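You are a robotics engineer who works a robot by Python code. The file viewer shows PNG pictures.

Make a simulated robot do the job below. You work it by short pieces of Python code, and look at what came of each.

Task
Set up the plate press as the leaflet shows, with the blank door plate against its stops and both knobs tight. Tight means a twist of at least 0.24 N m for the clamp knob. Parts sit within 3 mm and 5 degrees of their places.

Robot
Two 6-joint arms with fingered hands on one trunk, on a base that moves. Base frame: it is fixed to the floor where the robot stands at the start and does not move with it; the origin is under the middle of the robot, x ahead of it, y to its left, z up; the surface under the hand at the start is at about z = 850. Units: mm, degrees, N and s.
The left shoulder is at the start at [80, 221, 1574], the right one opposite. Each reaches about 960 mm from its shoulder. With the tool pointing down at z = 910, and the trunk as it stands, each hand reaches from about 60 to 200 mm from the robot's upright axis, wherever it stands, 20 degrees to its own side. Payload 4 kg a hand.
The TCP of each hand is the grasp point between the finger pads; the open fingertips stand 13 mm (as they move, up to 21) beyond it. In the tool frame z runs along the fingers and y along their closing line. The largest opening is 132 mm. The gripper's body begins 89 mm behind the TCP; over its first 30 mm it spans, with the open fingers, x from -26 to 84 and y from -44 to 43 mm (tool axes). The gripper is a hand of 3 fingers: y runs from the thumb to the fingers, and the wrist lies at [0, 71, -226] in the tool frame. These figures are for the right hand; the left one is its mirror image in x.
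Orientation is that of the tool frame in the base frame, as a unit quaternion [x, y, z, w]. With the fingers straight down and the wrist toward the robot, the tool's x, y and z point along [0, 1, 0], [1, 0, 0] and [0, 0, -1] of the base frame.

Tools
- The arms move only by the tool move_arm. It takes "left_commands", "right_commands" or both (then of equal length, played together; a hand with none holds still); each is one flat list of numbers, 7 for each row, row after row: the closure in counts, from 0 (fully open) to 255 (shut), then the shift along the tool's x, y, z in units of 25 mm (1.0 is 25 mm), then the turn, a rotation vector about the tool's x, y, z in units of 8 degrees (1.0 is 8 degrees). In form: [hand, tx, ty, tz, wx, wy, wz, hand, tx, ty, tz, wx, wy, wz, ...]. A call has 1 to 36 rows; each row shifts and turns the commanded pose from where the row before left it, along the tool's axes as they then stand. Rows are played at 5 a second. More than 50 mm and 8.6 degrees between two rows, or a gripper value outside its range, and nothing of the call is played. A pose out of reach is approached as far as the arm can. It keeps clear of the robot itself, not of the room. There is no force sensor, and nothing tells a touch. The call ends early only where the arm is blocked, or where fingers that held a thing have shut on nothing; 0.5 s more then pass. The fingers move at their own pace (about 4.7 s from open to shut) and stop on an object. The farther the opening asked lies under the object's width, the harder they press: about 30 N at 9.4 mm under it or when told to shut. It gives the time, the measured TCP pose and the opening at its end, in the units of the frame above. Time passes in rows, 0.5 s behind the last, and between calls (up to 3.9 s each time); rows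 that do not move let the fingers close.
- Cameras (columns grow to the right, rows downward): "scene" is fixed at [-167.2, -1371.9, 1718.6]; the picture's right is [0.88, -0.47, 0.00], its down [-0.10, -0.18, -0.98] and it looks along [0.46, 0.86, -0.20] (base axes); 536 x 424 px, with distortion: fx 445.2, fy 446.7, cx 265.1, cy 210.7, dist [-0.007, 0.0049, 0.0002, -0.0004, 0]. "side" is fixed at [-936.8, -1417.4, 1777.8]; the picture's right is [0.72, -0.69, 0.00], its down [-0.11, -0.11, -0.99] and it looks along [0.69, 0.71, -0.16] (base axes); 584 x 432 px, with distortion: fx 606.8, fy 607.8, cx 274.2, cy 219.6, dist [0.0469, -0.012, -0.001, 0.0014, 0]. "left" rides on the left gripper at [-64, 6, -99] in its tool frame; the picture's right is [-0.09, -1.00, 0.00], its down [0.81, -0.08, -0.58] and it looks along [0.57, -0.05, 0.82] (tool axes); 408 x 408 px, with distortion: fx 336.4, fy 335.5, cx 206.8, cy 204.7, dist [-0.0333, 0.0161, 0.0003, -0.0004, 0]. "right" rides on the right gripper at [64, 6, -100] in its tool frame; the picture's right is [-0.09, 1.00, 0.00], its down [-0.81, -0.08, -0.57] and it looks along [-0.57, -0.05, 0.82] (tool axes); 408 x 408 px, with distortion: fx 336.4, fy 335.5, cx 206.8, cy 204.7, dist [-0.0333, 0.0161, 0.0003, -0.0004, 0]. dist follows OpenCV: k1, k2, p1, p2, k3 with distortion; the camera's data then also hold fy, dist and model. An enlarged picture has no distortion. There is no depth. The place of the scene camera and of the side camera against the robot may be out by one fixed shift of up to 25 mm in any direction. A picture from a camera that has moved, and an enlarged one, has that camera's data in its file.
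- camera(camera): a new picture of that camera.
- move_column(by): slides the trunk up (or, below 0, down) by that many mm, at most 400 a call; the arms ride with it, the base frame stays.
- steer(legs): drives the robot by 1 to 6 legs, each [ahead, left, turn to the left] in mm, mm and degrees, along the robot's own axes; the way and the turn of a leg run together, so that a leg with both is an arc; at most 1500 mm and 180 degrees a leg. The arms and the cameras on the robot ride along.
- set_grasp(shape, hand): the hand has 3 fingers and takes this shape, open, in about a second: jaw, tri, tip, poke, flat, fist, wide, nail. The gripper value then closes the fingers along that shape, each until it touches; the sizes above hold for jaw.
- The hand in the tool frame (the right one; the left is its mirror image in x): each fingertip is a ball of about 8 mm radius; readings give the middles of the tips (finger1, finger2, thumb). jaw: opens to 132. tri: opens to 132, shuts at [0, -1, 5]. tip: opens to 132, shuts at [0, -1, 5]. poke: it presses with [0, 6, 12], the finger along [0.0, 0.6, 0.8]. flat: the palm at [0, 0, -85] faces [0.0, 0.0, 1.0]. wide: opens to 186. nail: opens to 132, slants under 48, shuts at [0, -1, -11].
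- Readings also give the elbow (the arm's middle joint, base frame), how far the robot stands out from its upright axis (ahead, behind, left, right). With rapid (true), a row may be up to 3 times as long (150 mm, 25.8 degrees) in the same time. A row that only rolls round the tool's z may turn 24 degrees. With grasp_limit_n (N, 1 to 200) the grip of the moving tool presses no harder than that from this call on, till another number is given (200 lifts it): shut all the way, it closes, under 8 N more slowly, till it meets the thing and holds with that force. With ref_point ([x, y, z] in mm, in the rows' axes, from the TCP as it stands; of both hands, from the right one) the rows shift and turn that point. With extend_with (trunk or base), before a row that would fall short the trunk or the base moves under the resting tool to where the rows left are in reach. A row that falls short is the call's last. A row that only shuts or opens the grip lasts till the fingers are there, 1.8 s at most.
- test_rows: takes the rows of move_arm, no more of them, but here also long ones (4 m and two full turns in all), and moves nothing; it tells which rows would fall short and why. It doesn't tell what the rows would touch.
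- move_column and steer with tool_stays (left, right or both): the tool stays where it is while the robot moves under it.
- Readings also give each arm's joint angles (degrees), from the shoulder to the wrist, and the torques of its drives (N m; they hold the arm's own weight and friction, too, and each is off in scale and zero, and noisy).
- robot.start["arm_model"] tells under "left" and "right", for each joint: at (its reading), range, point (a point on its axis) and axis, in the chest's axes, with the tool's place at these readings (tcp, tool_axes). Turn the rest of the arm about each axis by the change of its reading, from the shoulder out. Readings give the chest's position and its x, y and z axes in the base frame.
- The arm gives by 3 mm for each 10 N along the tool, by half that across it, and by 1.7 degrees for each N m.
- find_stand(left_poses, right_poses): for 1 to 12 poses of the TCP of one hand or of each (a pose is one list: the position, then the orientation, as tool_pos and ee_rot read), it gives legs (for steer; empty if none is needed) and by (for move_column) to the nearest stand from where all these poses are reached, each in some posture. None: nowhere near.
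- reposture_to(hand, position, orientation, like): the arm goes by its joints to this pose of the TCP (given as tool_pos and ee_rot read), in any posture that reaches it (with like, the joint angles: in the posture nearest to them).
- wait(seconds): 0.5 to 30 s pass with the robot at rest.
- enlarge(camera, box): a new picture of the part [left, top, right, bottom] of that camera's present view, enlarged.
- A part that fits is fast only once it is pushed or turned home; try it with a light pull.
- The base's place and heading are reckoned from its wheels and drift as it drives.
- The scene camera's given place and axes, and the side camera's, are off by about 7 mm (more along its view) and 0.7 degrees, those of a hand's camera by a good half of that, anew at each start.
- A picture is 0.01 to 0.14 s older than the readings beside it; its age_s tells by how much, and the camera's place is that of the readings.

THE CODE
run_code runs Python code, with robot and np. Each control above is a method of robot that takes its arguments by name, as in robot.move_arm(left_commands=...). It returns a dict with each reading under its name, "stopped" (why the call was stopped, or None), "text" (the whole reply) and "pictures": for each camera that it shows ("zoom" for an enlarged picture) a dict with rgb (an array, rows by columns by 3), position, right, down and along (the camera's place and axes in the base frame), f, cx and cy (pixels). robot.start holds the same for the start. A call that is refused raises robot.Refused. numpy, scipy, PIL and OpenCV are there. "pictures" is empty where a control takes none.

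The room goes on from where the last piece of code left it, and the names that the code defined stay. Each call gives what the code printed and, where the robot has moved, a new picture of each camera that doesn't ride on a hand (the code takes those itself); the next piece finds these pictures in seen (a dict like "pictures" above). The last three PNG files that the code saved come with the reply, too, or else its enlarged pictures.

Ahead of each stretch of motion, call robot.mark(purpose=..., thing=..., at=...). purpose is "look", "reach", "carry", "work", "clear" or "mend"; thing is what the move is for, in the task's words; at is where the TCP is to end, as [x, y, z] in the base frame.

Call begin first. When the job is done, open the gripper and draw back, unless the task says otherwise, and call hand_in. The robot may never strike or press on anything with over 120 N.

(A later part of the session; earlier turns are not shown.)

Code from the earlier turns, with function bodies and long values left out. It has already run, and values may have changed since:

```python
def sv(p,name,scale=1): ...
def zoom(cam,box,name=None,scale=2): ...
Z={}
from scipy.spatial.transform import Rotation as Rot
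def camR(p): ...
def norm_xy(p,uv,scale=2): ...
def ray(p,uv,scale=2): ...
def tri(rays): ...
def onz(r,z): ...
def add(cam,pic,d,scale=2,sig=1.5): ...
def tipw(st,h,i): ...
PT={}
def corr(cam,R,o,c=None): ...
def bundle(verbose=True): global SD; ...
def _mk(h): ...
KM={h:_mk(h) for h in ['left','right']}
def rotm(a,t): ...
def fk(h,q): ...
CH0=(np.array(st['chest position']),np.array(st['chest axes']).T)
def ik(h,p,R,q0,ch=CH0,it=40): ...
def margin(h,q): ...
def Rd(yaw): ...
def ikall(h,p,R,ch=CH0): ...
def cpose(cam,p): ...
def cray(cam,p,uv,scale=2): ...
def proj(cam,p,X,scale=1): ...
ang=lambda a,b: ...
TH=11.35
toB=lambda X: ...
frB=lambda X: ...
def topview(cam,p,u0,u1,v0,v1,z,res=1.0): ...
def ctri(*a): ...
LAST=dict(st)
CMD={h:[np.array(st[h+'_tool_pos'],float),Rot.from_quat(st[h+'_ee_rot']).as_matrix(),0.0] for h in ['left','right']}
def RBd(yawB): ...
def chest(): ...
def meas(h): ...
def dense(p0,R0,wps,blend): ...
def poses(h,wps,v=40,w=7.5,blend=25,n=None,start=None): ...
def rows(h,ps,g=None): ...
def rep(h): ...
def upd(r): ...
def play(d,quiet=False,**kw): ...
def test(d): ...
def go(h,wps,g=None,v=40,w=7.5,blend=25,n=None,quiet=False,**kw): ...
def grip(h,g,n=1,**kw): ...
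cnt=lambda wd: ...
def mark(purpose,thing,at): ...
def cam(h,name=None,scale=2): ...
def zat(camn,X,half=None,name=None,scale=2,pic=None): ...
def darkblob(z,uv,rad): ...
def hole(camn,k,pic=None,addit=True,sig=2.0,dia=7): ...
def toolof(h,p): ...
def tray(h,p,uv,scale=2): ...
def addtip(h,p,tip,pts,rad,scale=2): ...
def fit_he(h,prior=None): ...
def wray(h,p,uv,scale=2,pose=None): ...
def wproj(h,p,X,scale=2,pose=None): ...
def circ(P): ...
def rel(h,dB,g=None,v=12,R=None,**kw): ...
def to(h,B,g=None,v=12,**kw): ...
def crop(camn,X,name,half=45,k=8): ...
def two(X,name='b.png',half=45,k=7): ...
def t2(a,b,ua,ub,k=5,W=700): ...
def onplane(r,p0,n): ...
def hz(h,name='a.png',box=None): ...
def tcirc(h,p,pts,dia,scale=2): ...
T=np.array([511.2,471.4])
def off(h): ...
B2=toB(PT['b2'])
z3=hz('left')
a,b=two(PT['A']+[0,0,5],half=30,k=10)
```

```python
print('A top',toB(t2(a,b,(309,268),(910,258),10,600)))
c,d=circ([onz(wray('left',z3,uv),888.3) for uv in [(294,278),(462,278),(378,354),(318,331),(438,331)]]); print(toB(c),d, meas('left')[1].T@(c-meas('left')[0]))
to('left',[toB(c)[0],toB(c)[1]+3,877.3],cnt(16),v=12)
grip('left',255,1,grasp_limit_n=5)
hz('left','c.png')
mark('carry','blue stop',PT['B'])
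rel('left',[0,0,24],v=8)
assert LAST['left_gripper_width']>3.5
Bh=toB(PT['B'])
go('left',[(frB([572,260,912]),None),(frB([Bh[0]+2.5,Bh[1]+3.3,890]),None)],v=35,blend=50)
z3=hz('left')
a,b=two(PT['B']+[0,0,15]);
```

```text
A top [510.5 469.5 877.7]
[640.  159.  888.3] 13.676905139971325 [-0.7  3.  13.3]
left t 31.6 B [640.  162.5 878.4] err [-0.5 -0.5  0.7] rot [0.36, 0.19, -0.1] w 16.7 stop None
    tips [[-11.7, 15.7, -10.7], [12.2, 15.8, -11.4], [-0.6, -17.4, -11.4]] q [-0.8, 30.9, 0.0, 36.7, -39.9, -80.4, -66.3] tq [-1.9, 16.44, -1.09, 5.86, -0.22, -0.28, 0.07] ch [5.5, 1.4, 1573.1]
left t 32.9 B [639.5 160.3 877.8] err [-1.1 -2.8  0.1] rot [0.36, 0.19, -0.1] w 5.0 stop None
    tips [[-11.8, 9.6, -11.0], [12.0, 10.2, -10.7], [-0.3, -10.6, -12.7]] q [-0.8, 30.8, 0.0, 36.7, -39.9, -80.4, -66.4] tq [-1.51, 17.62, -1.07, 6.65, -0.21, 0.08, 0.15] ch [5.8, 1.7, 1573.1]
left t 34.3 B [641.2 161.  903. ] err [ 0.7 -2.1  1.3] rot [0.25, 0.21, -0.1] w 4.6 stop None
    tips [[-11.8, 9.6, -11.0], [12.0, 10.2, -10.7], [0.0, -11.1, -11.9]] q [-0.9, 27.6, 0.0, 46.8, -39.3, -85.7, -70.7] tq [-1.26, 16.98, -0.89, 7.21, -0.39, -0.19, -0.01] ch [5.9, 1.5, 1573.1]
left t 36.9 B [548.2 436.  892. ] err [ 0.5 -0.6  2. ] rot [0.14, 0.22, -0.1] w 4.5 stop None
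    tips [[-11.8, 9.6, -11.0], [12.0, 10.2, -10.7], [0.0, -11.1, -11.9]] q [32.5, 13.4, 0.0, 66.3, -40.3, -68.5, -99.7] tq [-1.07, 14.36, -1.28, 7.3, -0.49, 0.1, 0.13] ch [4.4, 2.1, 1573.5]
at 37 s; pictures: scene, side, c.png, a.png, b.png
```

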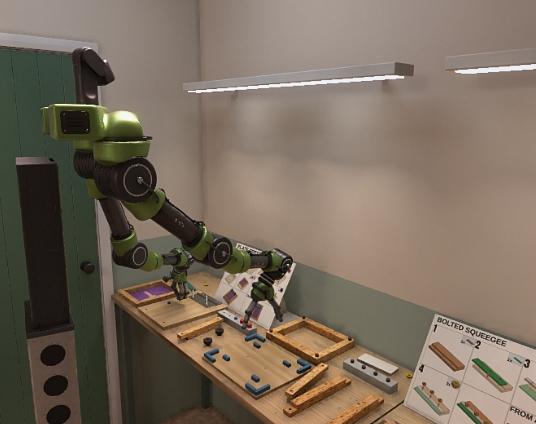

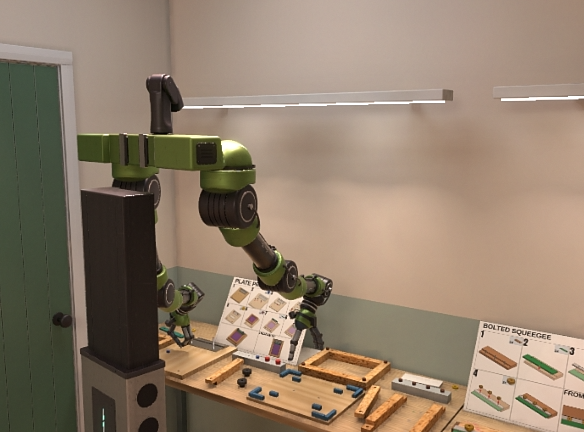

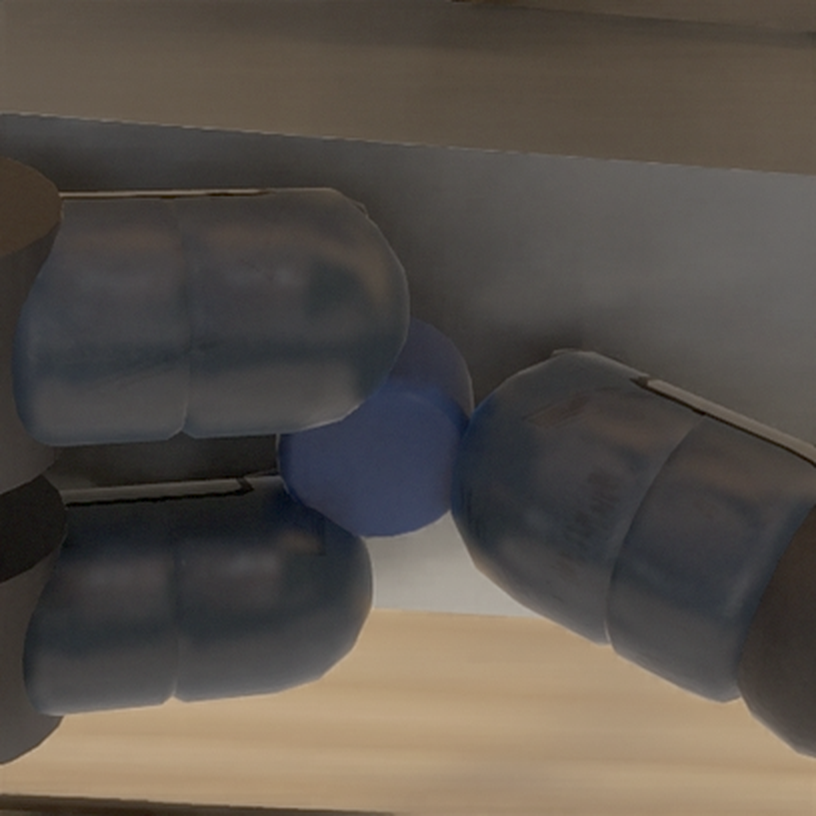

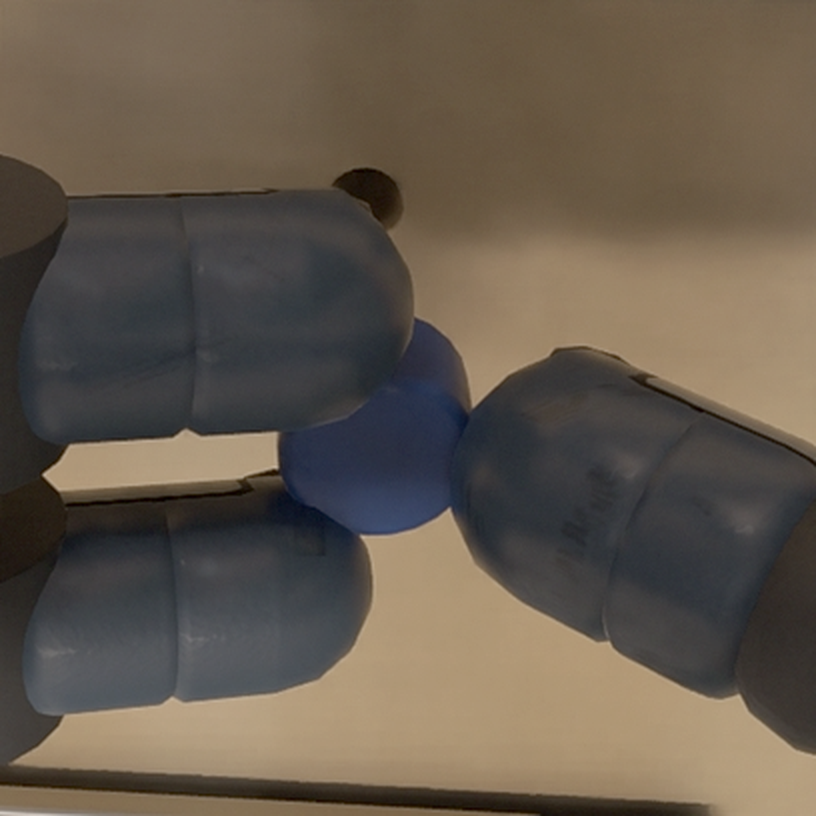

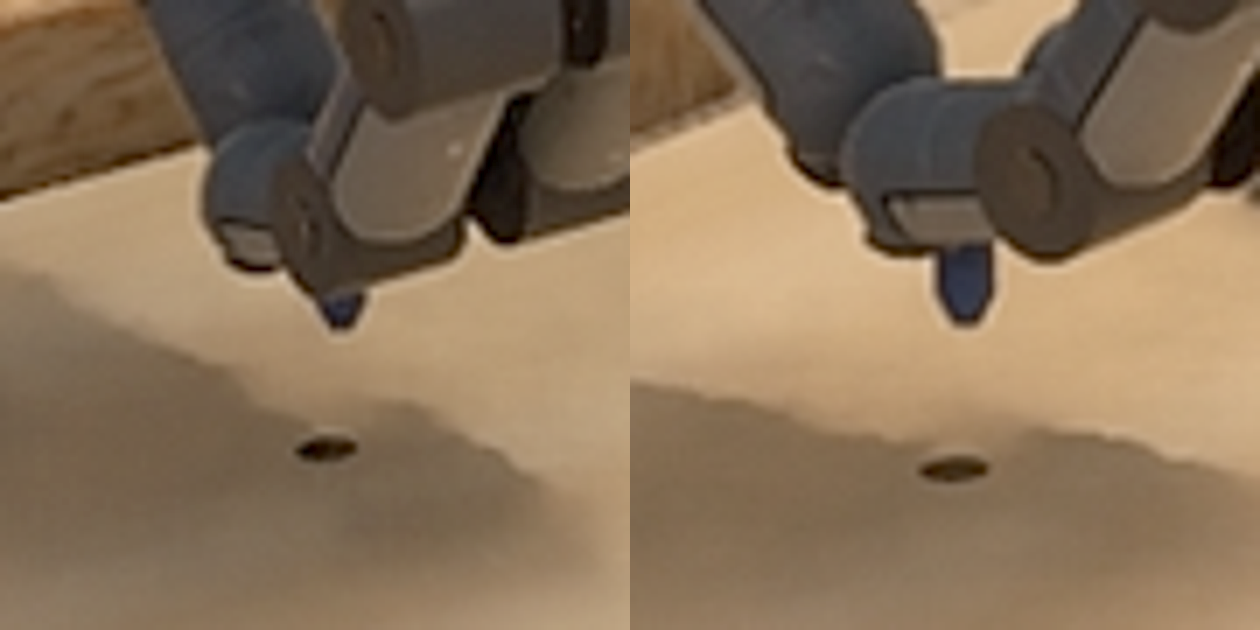

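```python
pt,Rt=meas('left')
tip=t2(a,b,(340,325),(966,321),7,630); hl=t2(a,b,(326,449),(954,469),7,630)
print(toB(tip),toB(hl),toB(hl-tip),Rt.T@(tip-pt),Rt.T@(hl-pt))
x=onz(wray('left',z3,(367,202)),868); print('hole',toB(x),Rt.T@(x-pt))
d1=toB(hl-tip)[:2]; d2=toB(x-pt-Rt@np.array([0.3,3.4,0]))[:2]; print(d1,d2)
assert np.abs(d1-d2).max()<2
T=toB(pt)[:2]+(d1+d2)/2+[0.3,0]
def insert(T,thing,zpre=880,zhome=865.8):
    mark('carry',thing,frB([*T,zhome]))
    to('left',[*T,zpre],v=8)
    mark('work',thing,frB([*T,zhome]))
    to('left',[*T,zhome-2.8],v=4)
    hz('left','a.png')
    rel('left',[0,0,6],v=4)
    hz('left','c.png')
insert(T,'blue stop')
```

```text
[547.5 433.3 882.8] [545.2 433.2 868.7] [ -2.3  -0.1 -14.1] [-0.7  2.7  9.2] [-3.   2.9 23.3]
hole [545.6 432.1 868. ] [-2.5  4.  24. ]
[-2.3 -0.1] [-2.9 -0.6]
left t 37.9 B [544.7 435.2 879.9] err [-0.8 -1.   1.9] rot [0.26, 0.32, -0.1] w 4.5 stop None
    tips [[-11.8, 9.6, -11.0], [12.0, 10.2, -10.7], [0.0, -11.1, -11.9]] q [32.5, 13.5, 0.0, 64.1, -40.9, -66.9, -98.1] tq [-1.89, 14.18, -0.91, 7.42, -0.52, 0.2, -0.01] ch [4.4, 2.1, 1573.5]
left t 39.3 B [545.8 437.2 865. ] err [-0.9  0.5  3.9] rot [0.24, 0.09, -0.1] w 5.1 stop None
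    tips [[-11.8, 9.6, -11.0], [12.0, 10.2, -10.7], [0.4, -9.7, -13.0]] q [32.5, 14.7, 0.0, 59.7, -41.9, -64.4, -95.8] tq [-1.47, 11.28, -0.88, 6.17, -0.03, 0.28, 0.21] ch [3.8, 1.1, 1572.7]
left t 40.4 B [544.3 434.9 867.5] err [-2.4 -1.9  0.4] rot [0.25, 0.21, -0.1] w 4.4 stop None
    tips [[-11.8, 9.6, -11.0], [12.0, 10.2, -10.7], [0.5, -10.7, -12.5]] q [32.5, 14.5, 0.0, 60.4, -41.7, -64.9, -96.2] tq [-1.97, 15.79, -0.8, 9.64, -0.5, 0.51, 0.24] ch [4.2, 1.8, 1573.6]
at 40 s; pictures: scene, side, a.png, c.png
```

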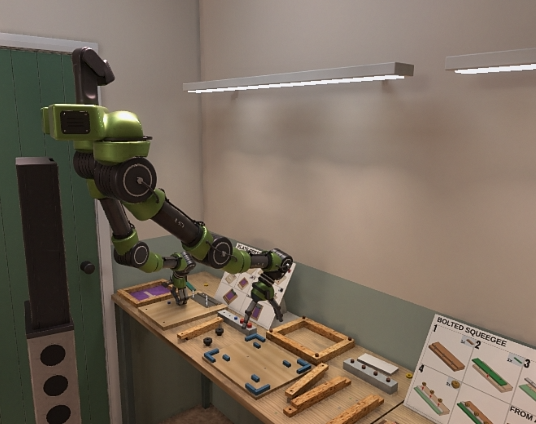

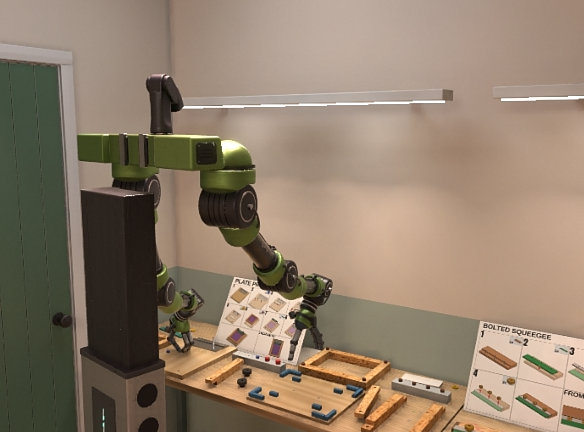

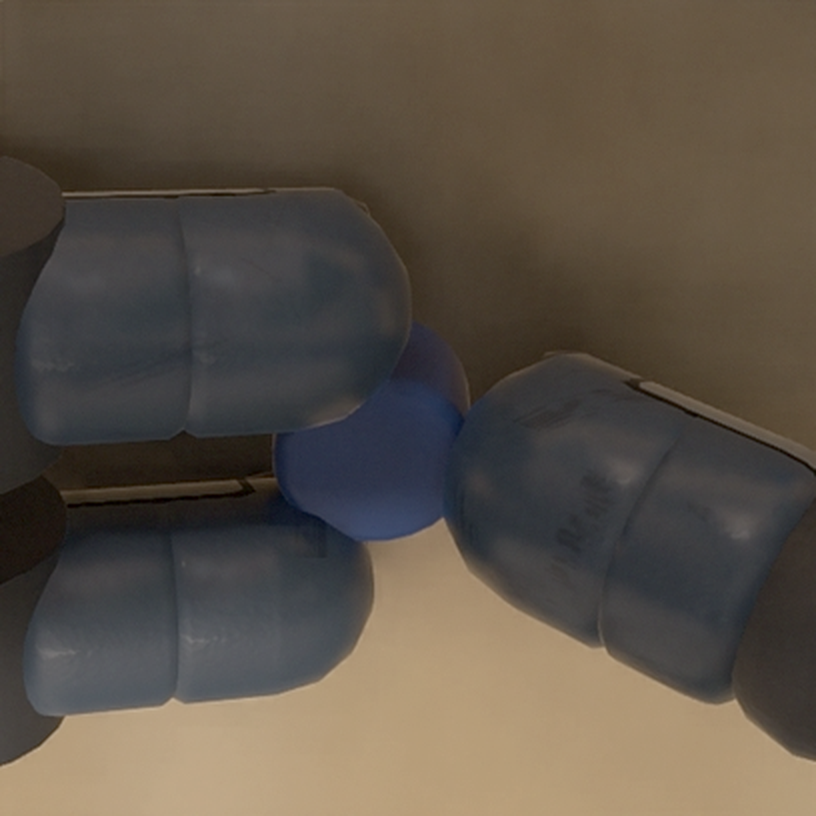

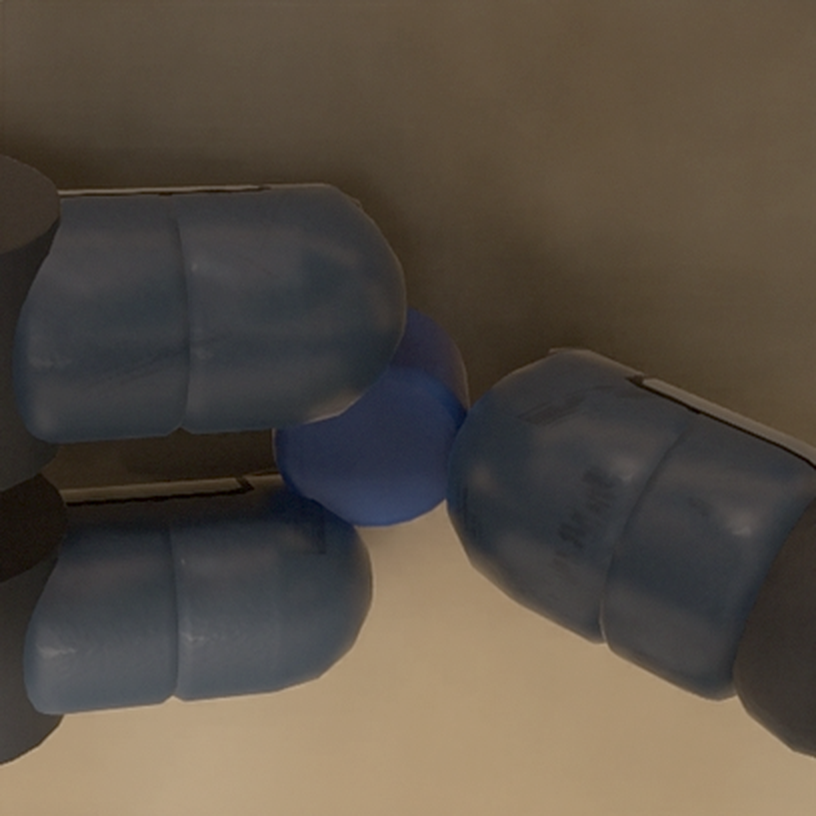

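```python
R3=RBd(-142)
for k in ['b3','C']:
    for dz in (-10,40): print(k,[(round(m),np.round(q).astype(int).tolist()) for m,q in ikall('left',PT[k]+[0,0,dz],R3)][:1])
mark('clear','blue stop',frB([*T,900]))
grip('left',cnt(18),1,quiet=True)
tg=PT['b3']-R3@np.array([0,3,0])+frB([0.5,-0.5,11])
mark('reach','blue stop',tg-[0,0,23])
go('left',[(CMD['left'][0]+[0,0,32],None),(frB([565,260,915]),RBd(-120)),(tg,R3)],v=40,blend=30)
z3=hz('left')
a,b=two(PT['B']+[0,0,5],half=30,k=10)
```

```text
b3 [(53, [-4, 19, 55, -39, -55, -109])]
b3 [(52, [-4, 16, 68, -35, -63, -116])]
C [(25, [28, 4, 73, -21, -40, -147])]
C [(21, [28, 1, 84, -18, -49, -151])]
left t 44.4 B [640.9 115.6 899.9] err [-2.  -3.3 -0.6] rot [0.26, -0.02, -0.06] w 18.2 stop None
    tips [[-12.1, 18.1, -11.4], [12.4, 17.2, -10.2], [-0.2, -17.5, -11.6]] q [-4.4, 17.2, 0.0, 62.4, -37.5, -59.2, -112.5] tq [-1.4, 15.18, -1.18, 8.43, -0.32, 0.34, 0.05] ch [4.8, 0.4, 1573.4]
at 44 s; pictures: scene, side, a.png, b.png
```

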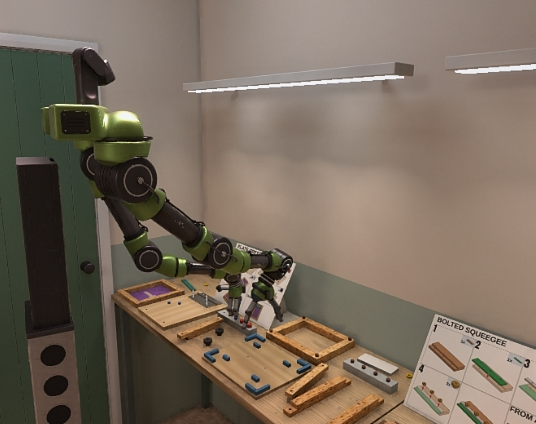

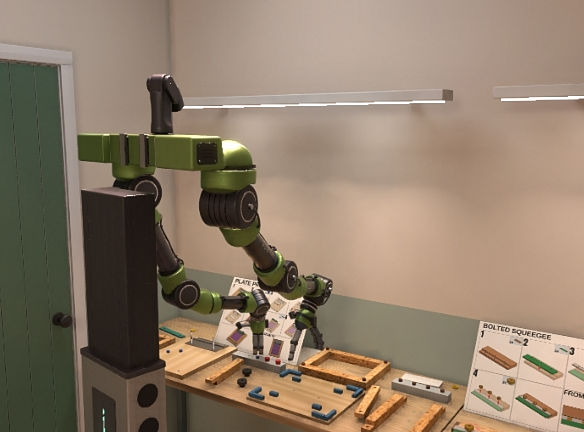

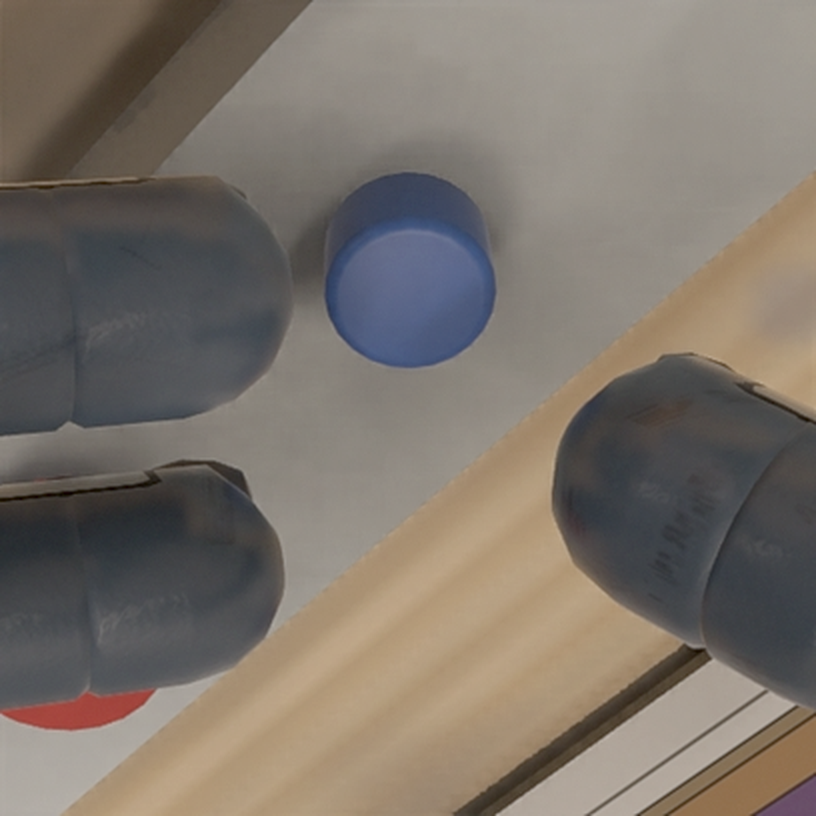

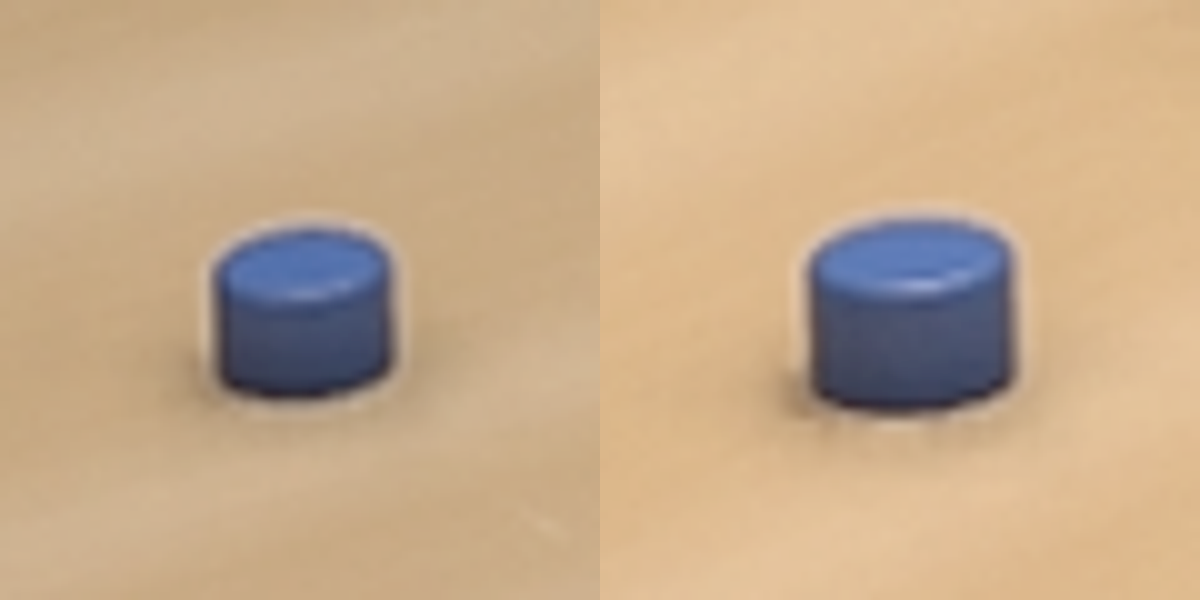

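```python
print('B top',toB(t2(a,b,(303,265),(911,257),10,600)))
c,d=circ([onz(wray('left',z3,uv),888.3) for uv in [(325,290),(496,290),(410,367),(350,344),(471,344)]]); print(toB(c),d, meas('left')[1].T@(c-meas('left')[0]))
g=toB(c-R3@np.array([0,2.8,0]))
to('left',[g[0],g[1],877.3],cnt(16),v=12)
grip('left',255,1,grasp_limit_n=5)
hz('left','c.png')
mark('carry','blue stop',PT['C'])
rel('left',[0,0,24],v=8)
assert LAST['left_gripper_width']>3.5
Ch=toB(PT['C']-R3@np.array([0,3,0]))
go('left',[(frB([570,230,912]),None),(frB([Ch[0],Ch[1]+1,890]),None)],v=35,blend=50)
z3=hz('left')
a,b=two(PT['C']+[0,0,15]);
```

```text
B top [545.1 433.1 877.5]
[640.2 116.  888.3] 13.785445969892688 [-0.7  0.4 11.6]
left t 45.6 B [642.7 118.5 878. ] err [-1.7 -2.5  0.1] rot [0.26, -0.02, -0.06] w 15.4 stop None
    tips [[-11.9, 16.0, -9.3], [11.5, 15.8, -10.0], [-0.1, -16.8, -12.4]] q [-3.9, 18.9, 0.0, 56.0, -39.2, -55.2, -109.5] tq [-1.31, 15.62, -0.32, 8.29, -0.48, 0.25, 0.13] ch [4.9, 0.4, 1573.4]
left t 46.6 B [642.7 118.3 877.8] err [-1.7 -2.7 -0.1] rot [0.26, -0.02, -0.06] w 3.2 stop None
    tips [[-12.6, 8.6, -11.0], [12.1, 11.2, -10.1], [-0.4, -11.0, -12.8]] q [-4.0, 19.0, 0.0, 56.0, -39.2, -55.2, -109.5] tq [-1.8, 15.17, -0.81, 7.21, -0.57, 0.2, 0.04] ch [4.9, 0.3, 1573.4]
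left t 48.2 B [644.8 119.2 901.4] err [ 0.4 -1.8 -0.5] rot [0.26, -0.02, -0.06] w 3.6 stop None
    tips [[-11.9, 8.8, -11.4], [12.1, 11.2, -10.1], [-0.4, -11.0, -12.8]] q [-3.8, 17.5, 0.0, 62.2, -37.3, -58.9, -113.1] tq [-1.29, 14.47, -1.07, 8.47, -0.46, 0.11, 0.05] ch [4.9, 0.5, 1573.4]
left t 50.6 B [546.9 355.8 892.7] err [-0.6 -0.7  2.7] rot [0.16, 0.04, -0.1] w 3.6 stop None
    tips [[-11.9, 8.8, -11.4], [10.7, 10.6, -9.7], [-0.4, -11.0, -12.8]] q [28.2, 1.6, 0.0, 81.2, -18.9, -46.0, -150.3] tq [-1.49, 9.57, -1.13, 8.18, -0.29, 0.54, 0.08] ch [4.3, 1.1, 1572.7]
at 51 s; pictures: scene, side, c.png, a.png, b.png
```

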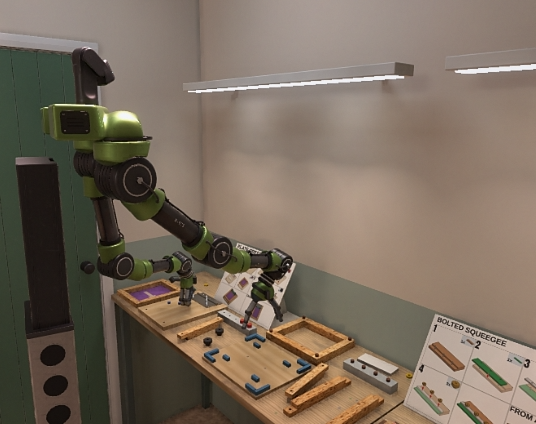

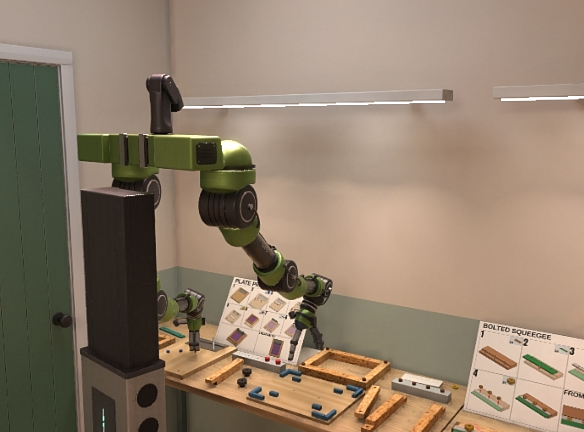

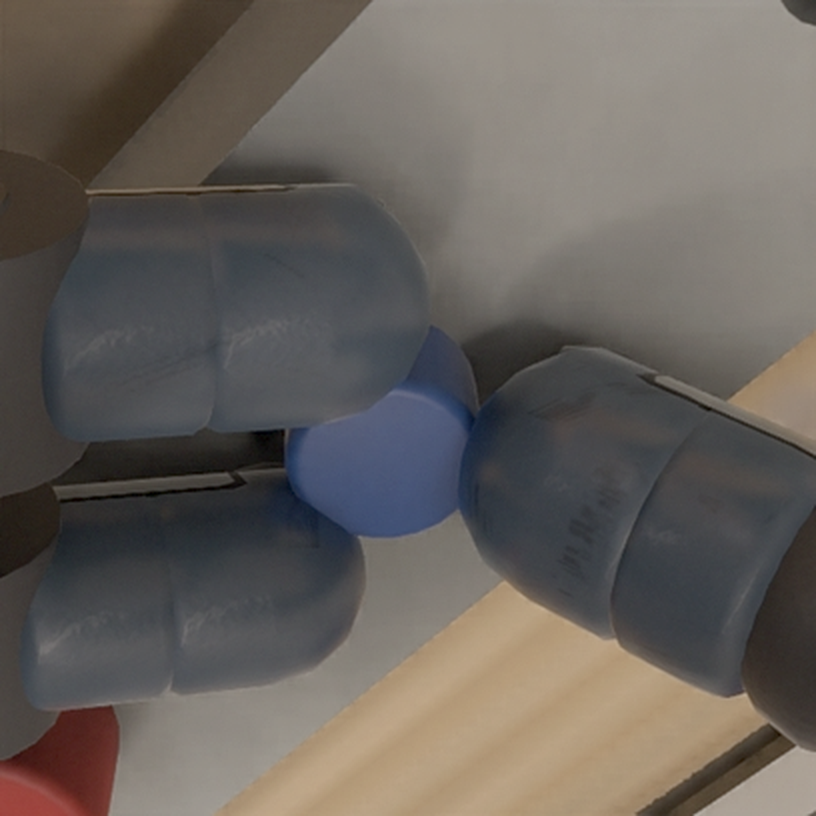

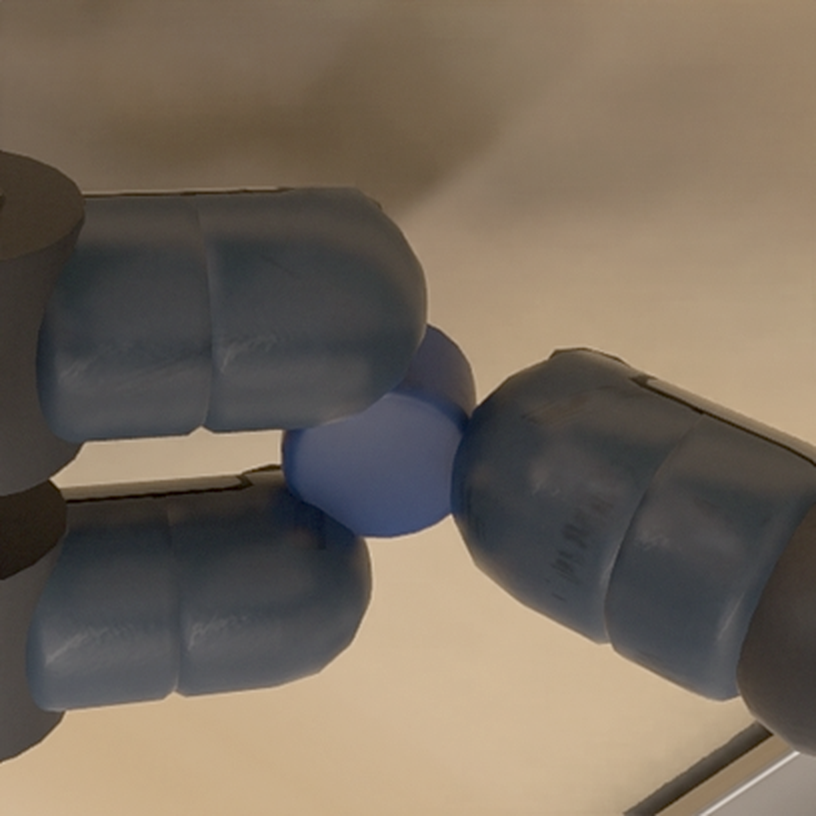

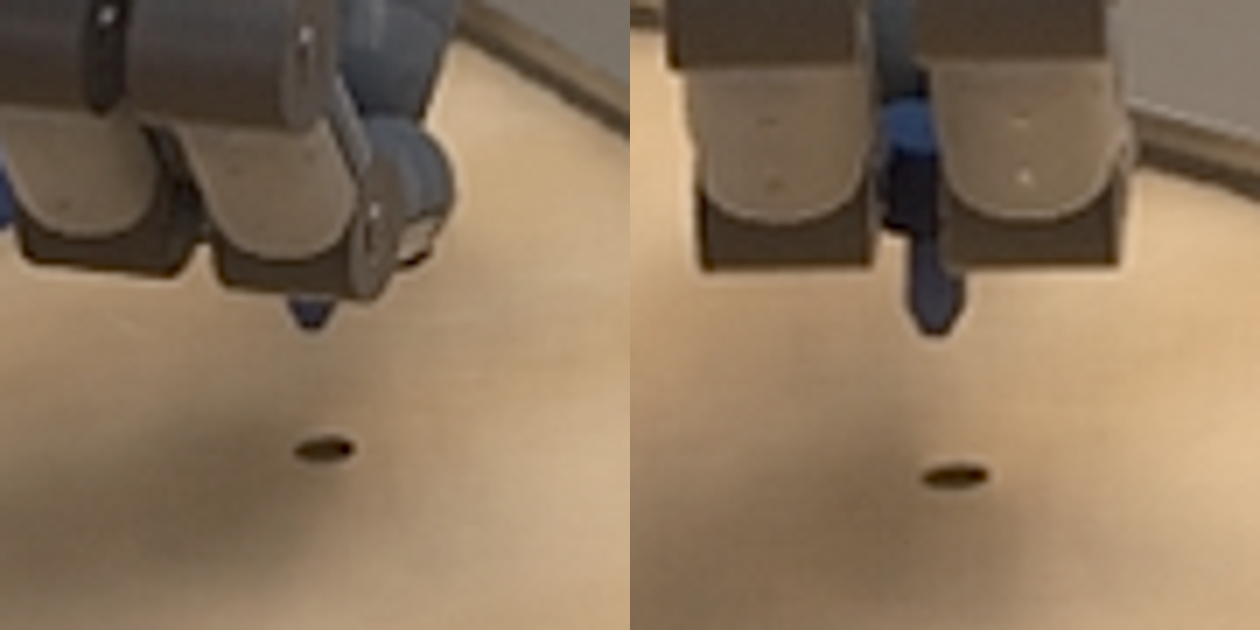

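```python
pt,Rt=meas('left')
tip=t2(a,b,(311,326),(934,332),7,630); hl=t2(a,b,(324,449),(955,476),7,630)
print(toB(tip),toB(hl),toB(hl-tip),Rt.T@(tip-pt),Rt.T@(hl-pt), Rt.T@(PT['C']-pt))
Lc3=cam('left','a.png')
print(wproj('left',Lc3,PT['HFR']),wproj('left',Lc3,PT['SRb']),wproj('left',Lc3,PT['C']))
```

```text
[545.4 355.8 882.3] [545.2 353.4 868.7] [ -0.2  -2.4 -13.6] [-0.9  1.2 10.4] [ 0.9  2.9 24. ] [ 0.7  2.7 24.1]
[498.1 584.9] [602.6 566.6] [418.3 308.2]
at 51 s; pictures: a.png
```

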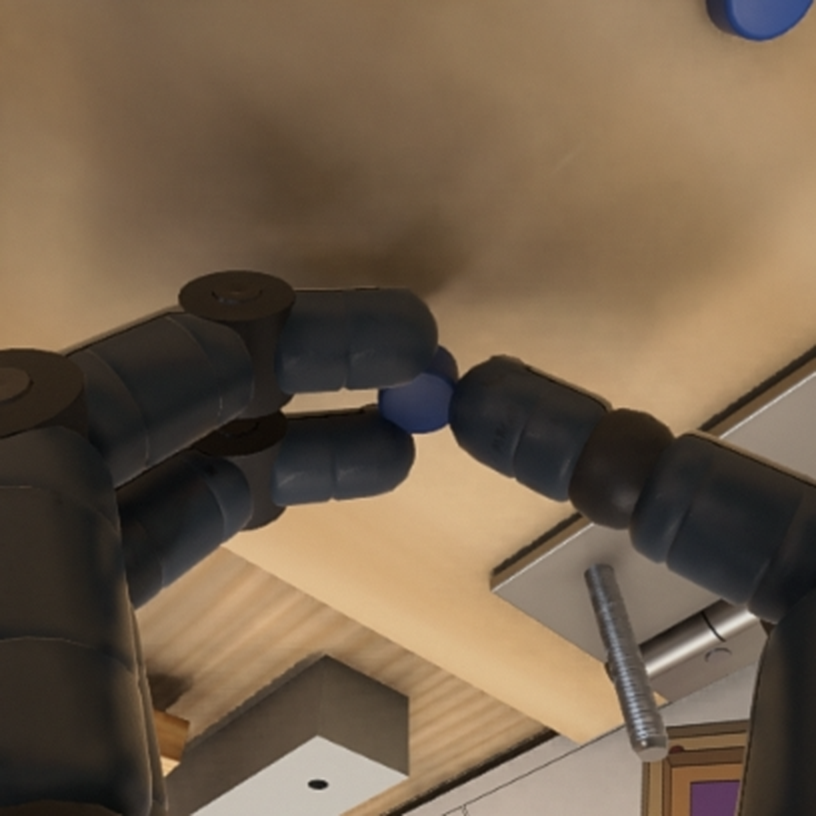

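```python
T=toB(pt)[:2]+[0.1,-2.2]
insert(T,'blue stop')
```

```text
left t 51.7 B [546.2 354.4 879.2] err [-1.4  0.1  1.9] rot [0.32, 0.07, -0.21] w 3.6 stop None
    tips [[-11.9, 8.8, -11.4], [10.7, 10.6, -9.7], [-0.4, -11.0, -12.8]] q [27.8, 1.8, 0.0, 78.6, -20.1, -44.0, -148.6] tq [-1.45, 10.27, -0.54, 8.61, -0.25, 0.52, 0.01] ch [4.3, 1.0, 1572.7]
left t 53.1 B [546.7 352.8 865.3] err [-1.7 -0.7  4.2] rot [0.35, -0.08, -0.21] w 4.9 stop None
    tips [[-11.9, 8.8, -11.4], [11.3, 8.8, -11.2], [-0.4, -11.6, -12.9]] q [27.7, 2.7, 0.0, 75.2, -21.2, -41.5, -147.1] tq [-2.63, 7.99, -1.15, 5.2, 0.77, 0.2, 0.31] ch [2.5, 2.3, 1573.4]
left t 54.0 B [546.1 354.2 866.5] err [-2.4  0.6 -0.6] rot [0.22, 0.13, -0.21] w 4.1 stop None
    tips [[-11.9, 8.8, -11.4], [12.1, 9.0, -11.2], [0.1, -12.3, -12.2]] q [27.7, 2.5, 0.0, 75.8, -21.0, -42.0, -147.5] tq [-3.15, 9.93, -0.39, 8.41, 0.63, 0.3, 0.19] ch [4.1, 2.0, 1573.5]
at 54 s; pictures: scene, side, a.png, c.png
```

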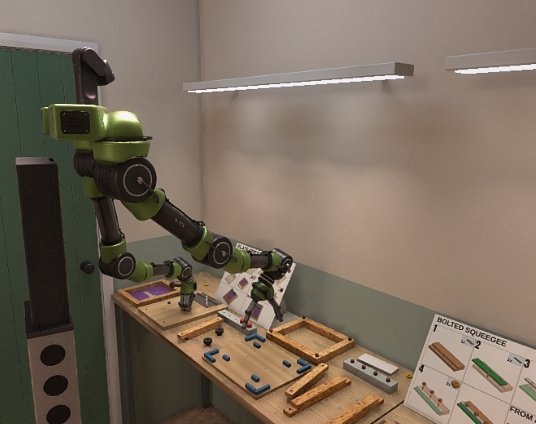

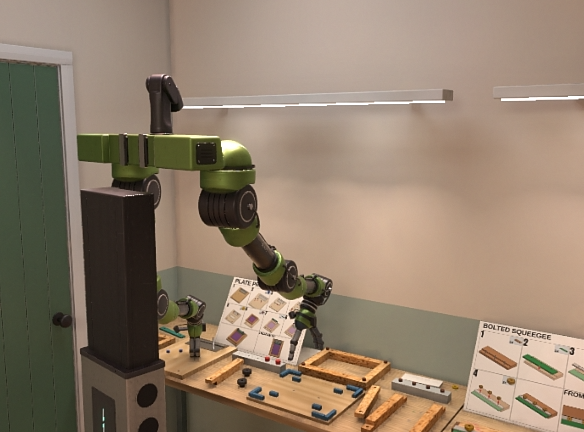

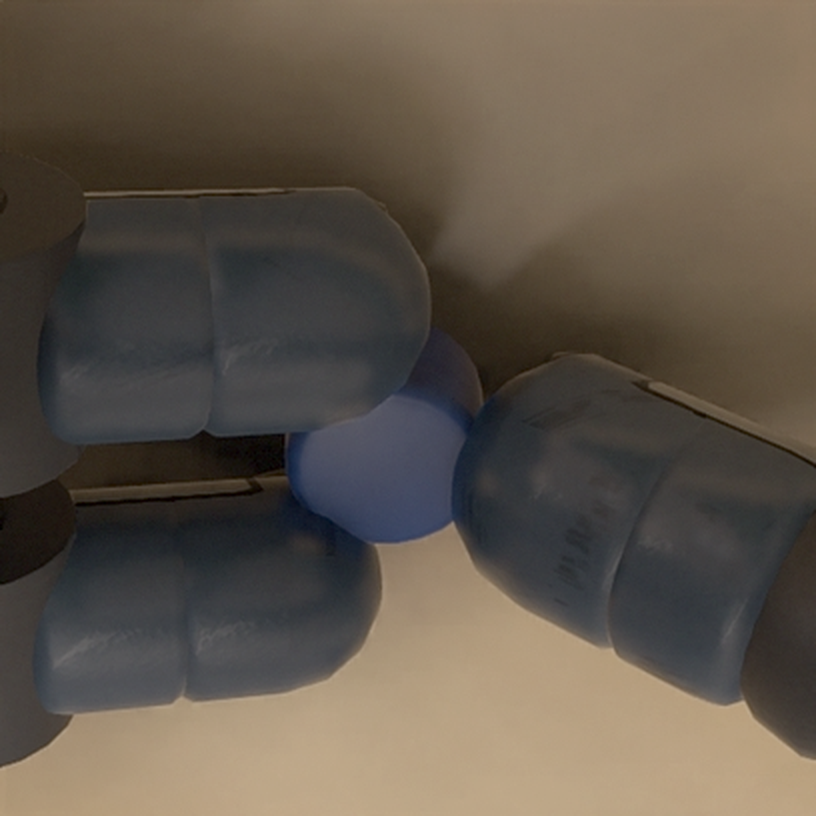

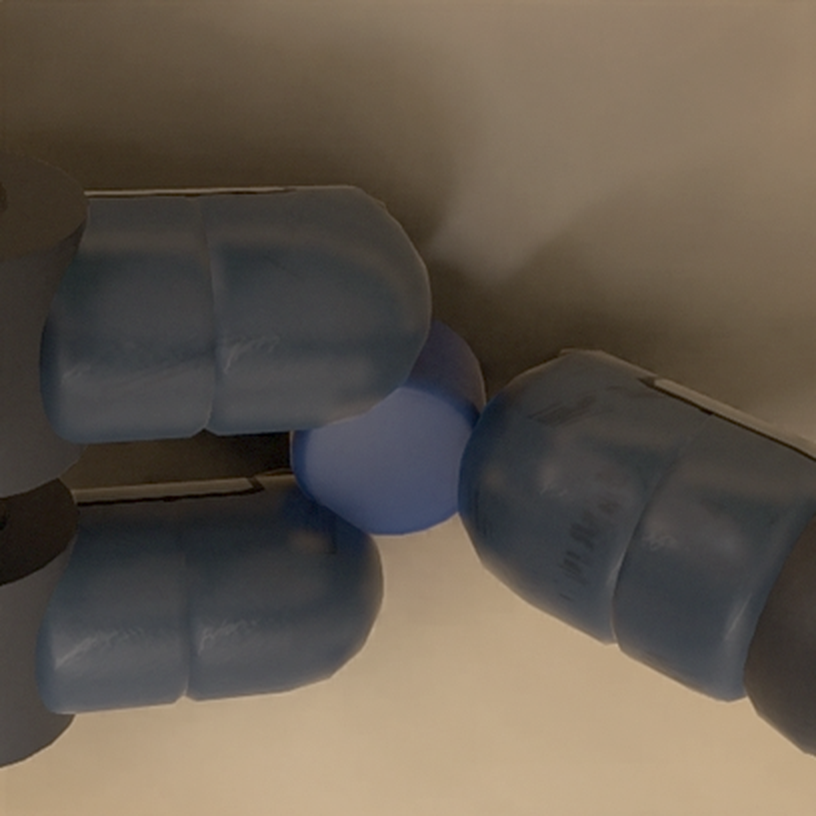

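```python
zs=zoom('scene',[0,200,280,424]); zd=zoom('side',[0,200,310,432])
print('collar rear right',ctri(('scene',zs,(109,497)),('side',zd,(478,655))))
print('collar front right',ctri(('scene',zs,(285,460)),('side',zd,(618,606))))
print('collar rear left',ctri(('scene',zs,(101,379)),('side',zd,(301,557))))
print('door knob',ctri(('scene',zs,(345,258)),('side',zd,(246,456))))
print('back leg foot',[toB(onz(cray('scene',zs,uv),0)) for uv in [(770,778),(783,786),(799,777),(810,765)]])
def onB(r,ax,val):
    o,d=r; o=toB(o);d=toB(d); return o+d*(val-o[ax])/d[ax]
print('edge',[toB(onz(cray('scene',zs,uv),852)) for uv in [(429,355),(1000,790)]])
print('seam',toB(onz(cray('scene',Z['s_plate'],(600,712)),852)))
zoom('scene',[90,280,270,424],'a.png'); zoom('side',[330,360,428,432],'b.png')
qL=Rot.from_matrix(RBd(-176)).as_quat(); qR=Rot.from_matrix(RBd(110)).as_quat()
r=robot.find_stand(left_poses=[list(frB([849,-462,866]))+list(qL)],right_poses=[list(frB([874,-575,851]))+list(qR)]); print(r['text'])
print(robot.start['text'][-600:])
```

```text
collar rear right (array([-192.4,  -86.4, 1165.1]), [2.5, 2.5])
collar front right (array([ -78.9, -102.9, 1164.9]), [2.4, 2.4])
collar rear left (array([-145.6,  154. , 1163.7]), [0.4, 0.4])
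door knob (array([ 250.1,  758. , 1018.7]), [0.3, 0.3])
back leg foot [array([859.6, 768.4,   0. ]), array([864.8, 737.9,   0. ]), array([897.2, 740.8,   0. ]), array([928.2, 755.6,   0. ])]
edge [array([357.9, 784.9, 852. ]), array([ 366.5, -392.8,  852. ])]
seam [ 683.2 -638.4  852. ]
legs: [[300.0, -225.0, 0.0]]
by: -400.0
t_tool_pos: [589.2, -27.8, 986.6]
right_ee_rot: [0.708, 0.707, 0.0, -0.001]
right_gripper_width: 132.0
right_shape: jaw
right_fingertips: [[12.3, 73.7, 4.7], [-11.8, 73.8, 5.2], [0.1, -75.5, 3.9]]
right_joint angles: [-18.4, 42.3, 0.0, 35.7, 13.0, -115.8, 20.1]
right_joint torques: [-1.56, 21.64, 0.16, 6.36, 0.31, -0.4, 0.27]
right_elbow: [347.1, -134.2, 1320.0]
trunk travel left (down, up): [-826.0, 14.0]
robot x, y, heading: [2.5, 1.6, 0.0]
stands out: [723.0, 290.0, 651.0, 309.0]
chest position: [4.5, 1.3, 1574.3]
chest axes: [[1.0, 0.0, -0.0031], [0.0, 1.0, -0.0016], [0.0031, 0.0016, 1.0]]
at 54 s; pictures: scene, side, a.png, b.png
```

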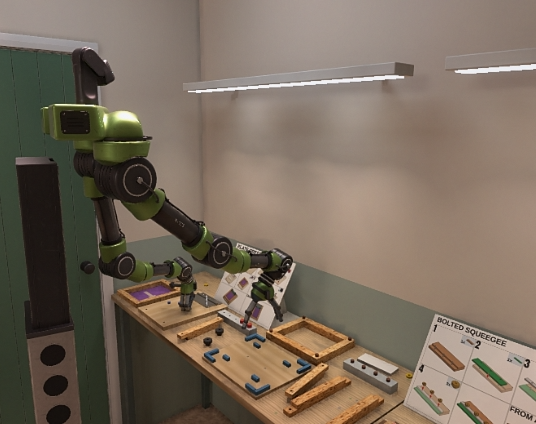

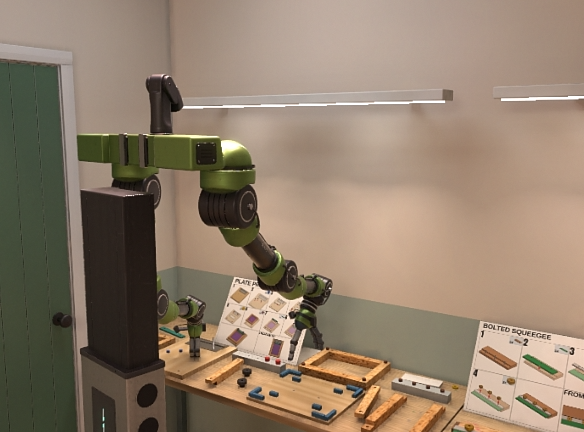

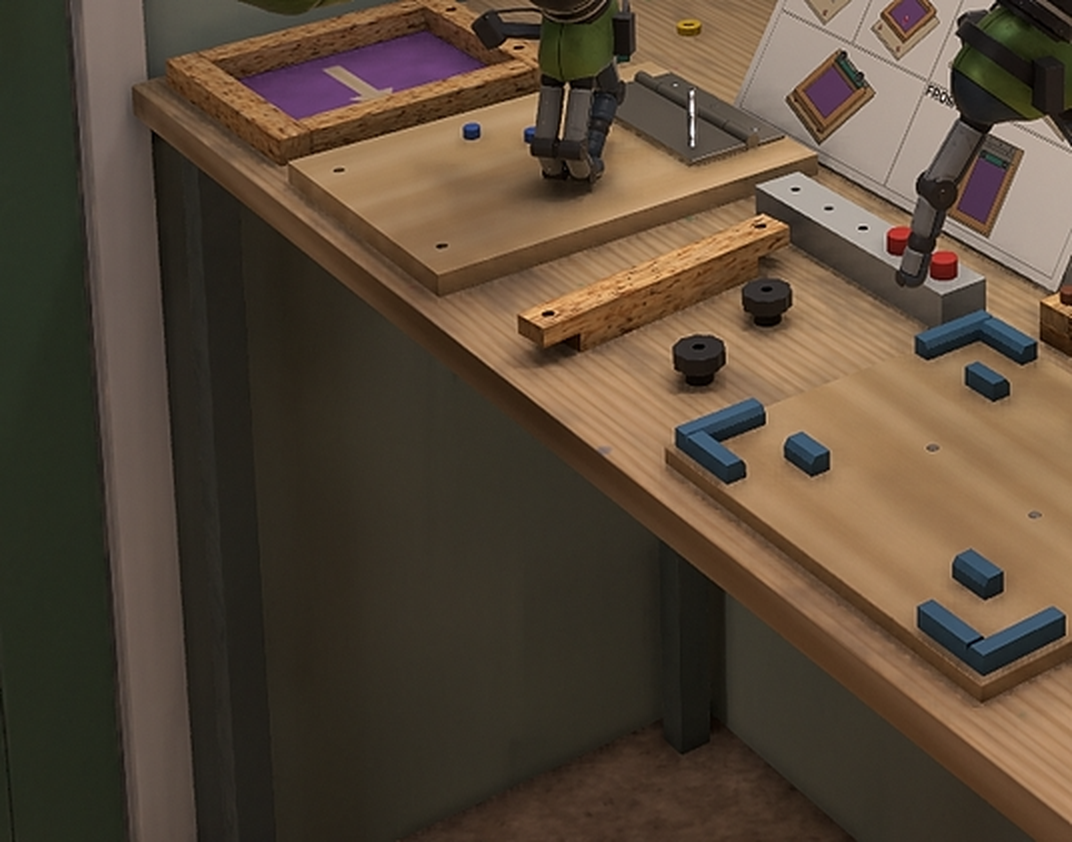

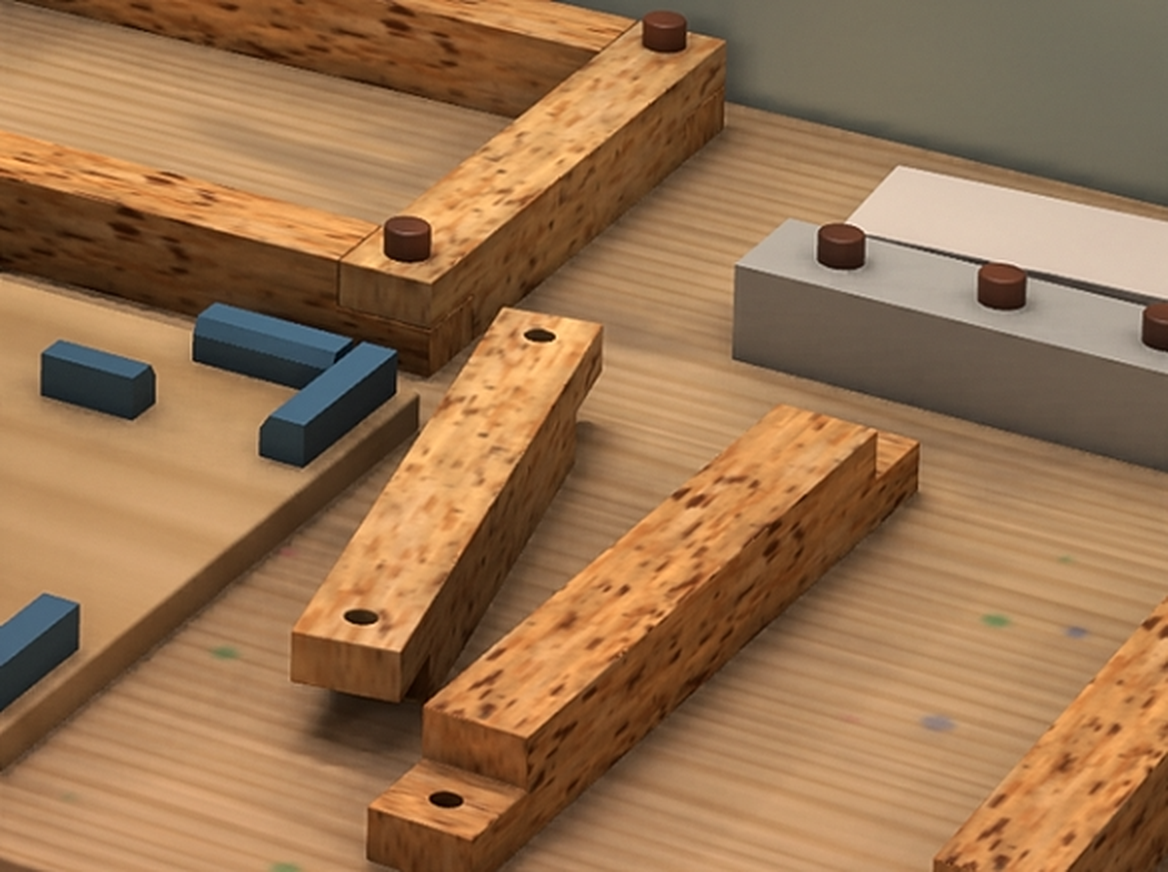

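```python
def chB(u,v,hd,z): 
    R=Rot.from_euler('z',hd+TH,degrees=True).as_matrix()@CH0[1]; return (frB([u,v,z])+R@[2,0,0],R)
def sol(h,B,R,ch):
    p=frB(B); pc=ch[1].T@(p+R@np.array([0,71,-226])-ch[0]); az=np.degrees(np.arctan2(pc[1]-KM[h]['pt'][0][1],pc[0]-75))
    Rc=ch[1].T@R; yaw=(np.degrees(np.arctan2(Rc[1,1],Rc[0,1]))-az+180)%360-180; s=1 if h=='left' else -1
    q=ik(h,p,R,[s*az,20,65,s*35*np.sin(np.radians(yaw)),-75-35*np.cos(np.radians(yaw)),s*yaw],ch)
    return q
def show(h,B,R,ch,nm=''):
    q=sol(h,B,R,ch); print(nm,h,B,None if q is None else (round(margin(h,q)),np.round(q).astype(int).tolist()))
print('wrist pitch at heading 0 rel. to arm, shoulder 1585; rows: tcp z, cols: r')
ch=chB(0,0,0,1585)
for zz in (851,880,905,935,960):
    print(zz,[(r,None if (q:=sol('left',[77+r,218,zz],RBd(0),ch)) is None else round(q[4])) for r in range(300,560,20)])
ch=chB(260,-235,-5,1420)
for zz in (866,960): show('left',[849,-462,zz],RBd(-176),ch); show('right',[874,-575,zz-15],RBd(110),ch)
```

```text
wrist pitch at heading 0 rel. to arm, shoulder 1585; rows: tcp z, cols: r
851 [(300, -113), (320, -112), (340, -111), (360, -110), (380, -108), (400, -106), (420, -102), (440, -94), (460, None), (480, None), (500, None), (520, None), (540, None)]
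880 [(300, -119), (320, -118), (340, -117), (360, -116), (380, -115), (400, -113), (420, -111), (440, -108), (460, -102), (480, None), (500, None), (520, None), (540, None)]
905 [(300, -123), (320, -123), (340, -122), (360, -121), (380, -120), (400, -118), (420, -117), (440, -114), (460, -111), (480, -105), (500, None), (520, None), (540, None)]
935 [(300, -128), (320, -128), (340, -127), (360, -126), (380, -125), (400, -124), (420, -123), (440, -121), (460, -118), (480, -115), (500, -110), (520, None), (540, None)]
960 [(300, -132), (320, -132), (340, -132), (360, -131), (380, -130), (400, -129), (420, -127), (440, -126), (460, -123), (480, -121), (500, -117), (520, -111), (540, None)]
 left [849, -462, 866] (41, [-41, 41, 43, -34, -61, -119])
 right [874, -575, 851] (38, [0, 25, 69, -37, -77, -111])
 left [849, -462, 960] (40, [-41, 40, 61, -31, -75, -129])
 right [874, -575, 945] (26, [0, 26, 82, -36, -89, -120])
at 54 s; pictures: none, as the robot has not moved
```

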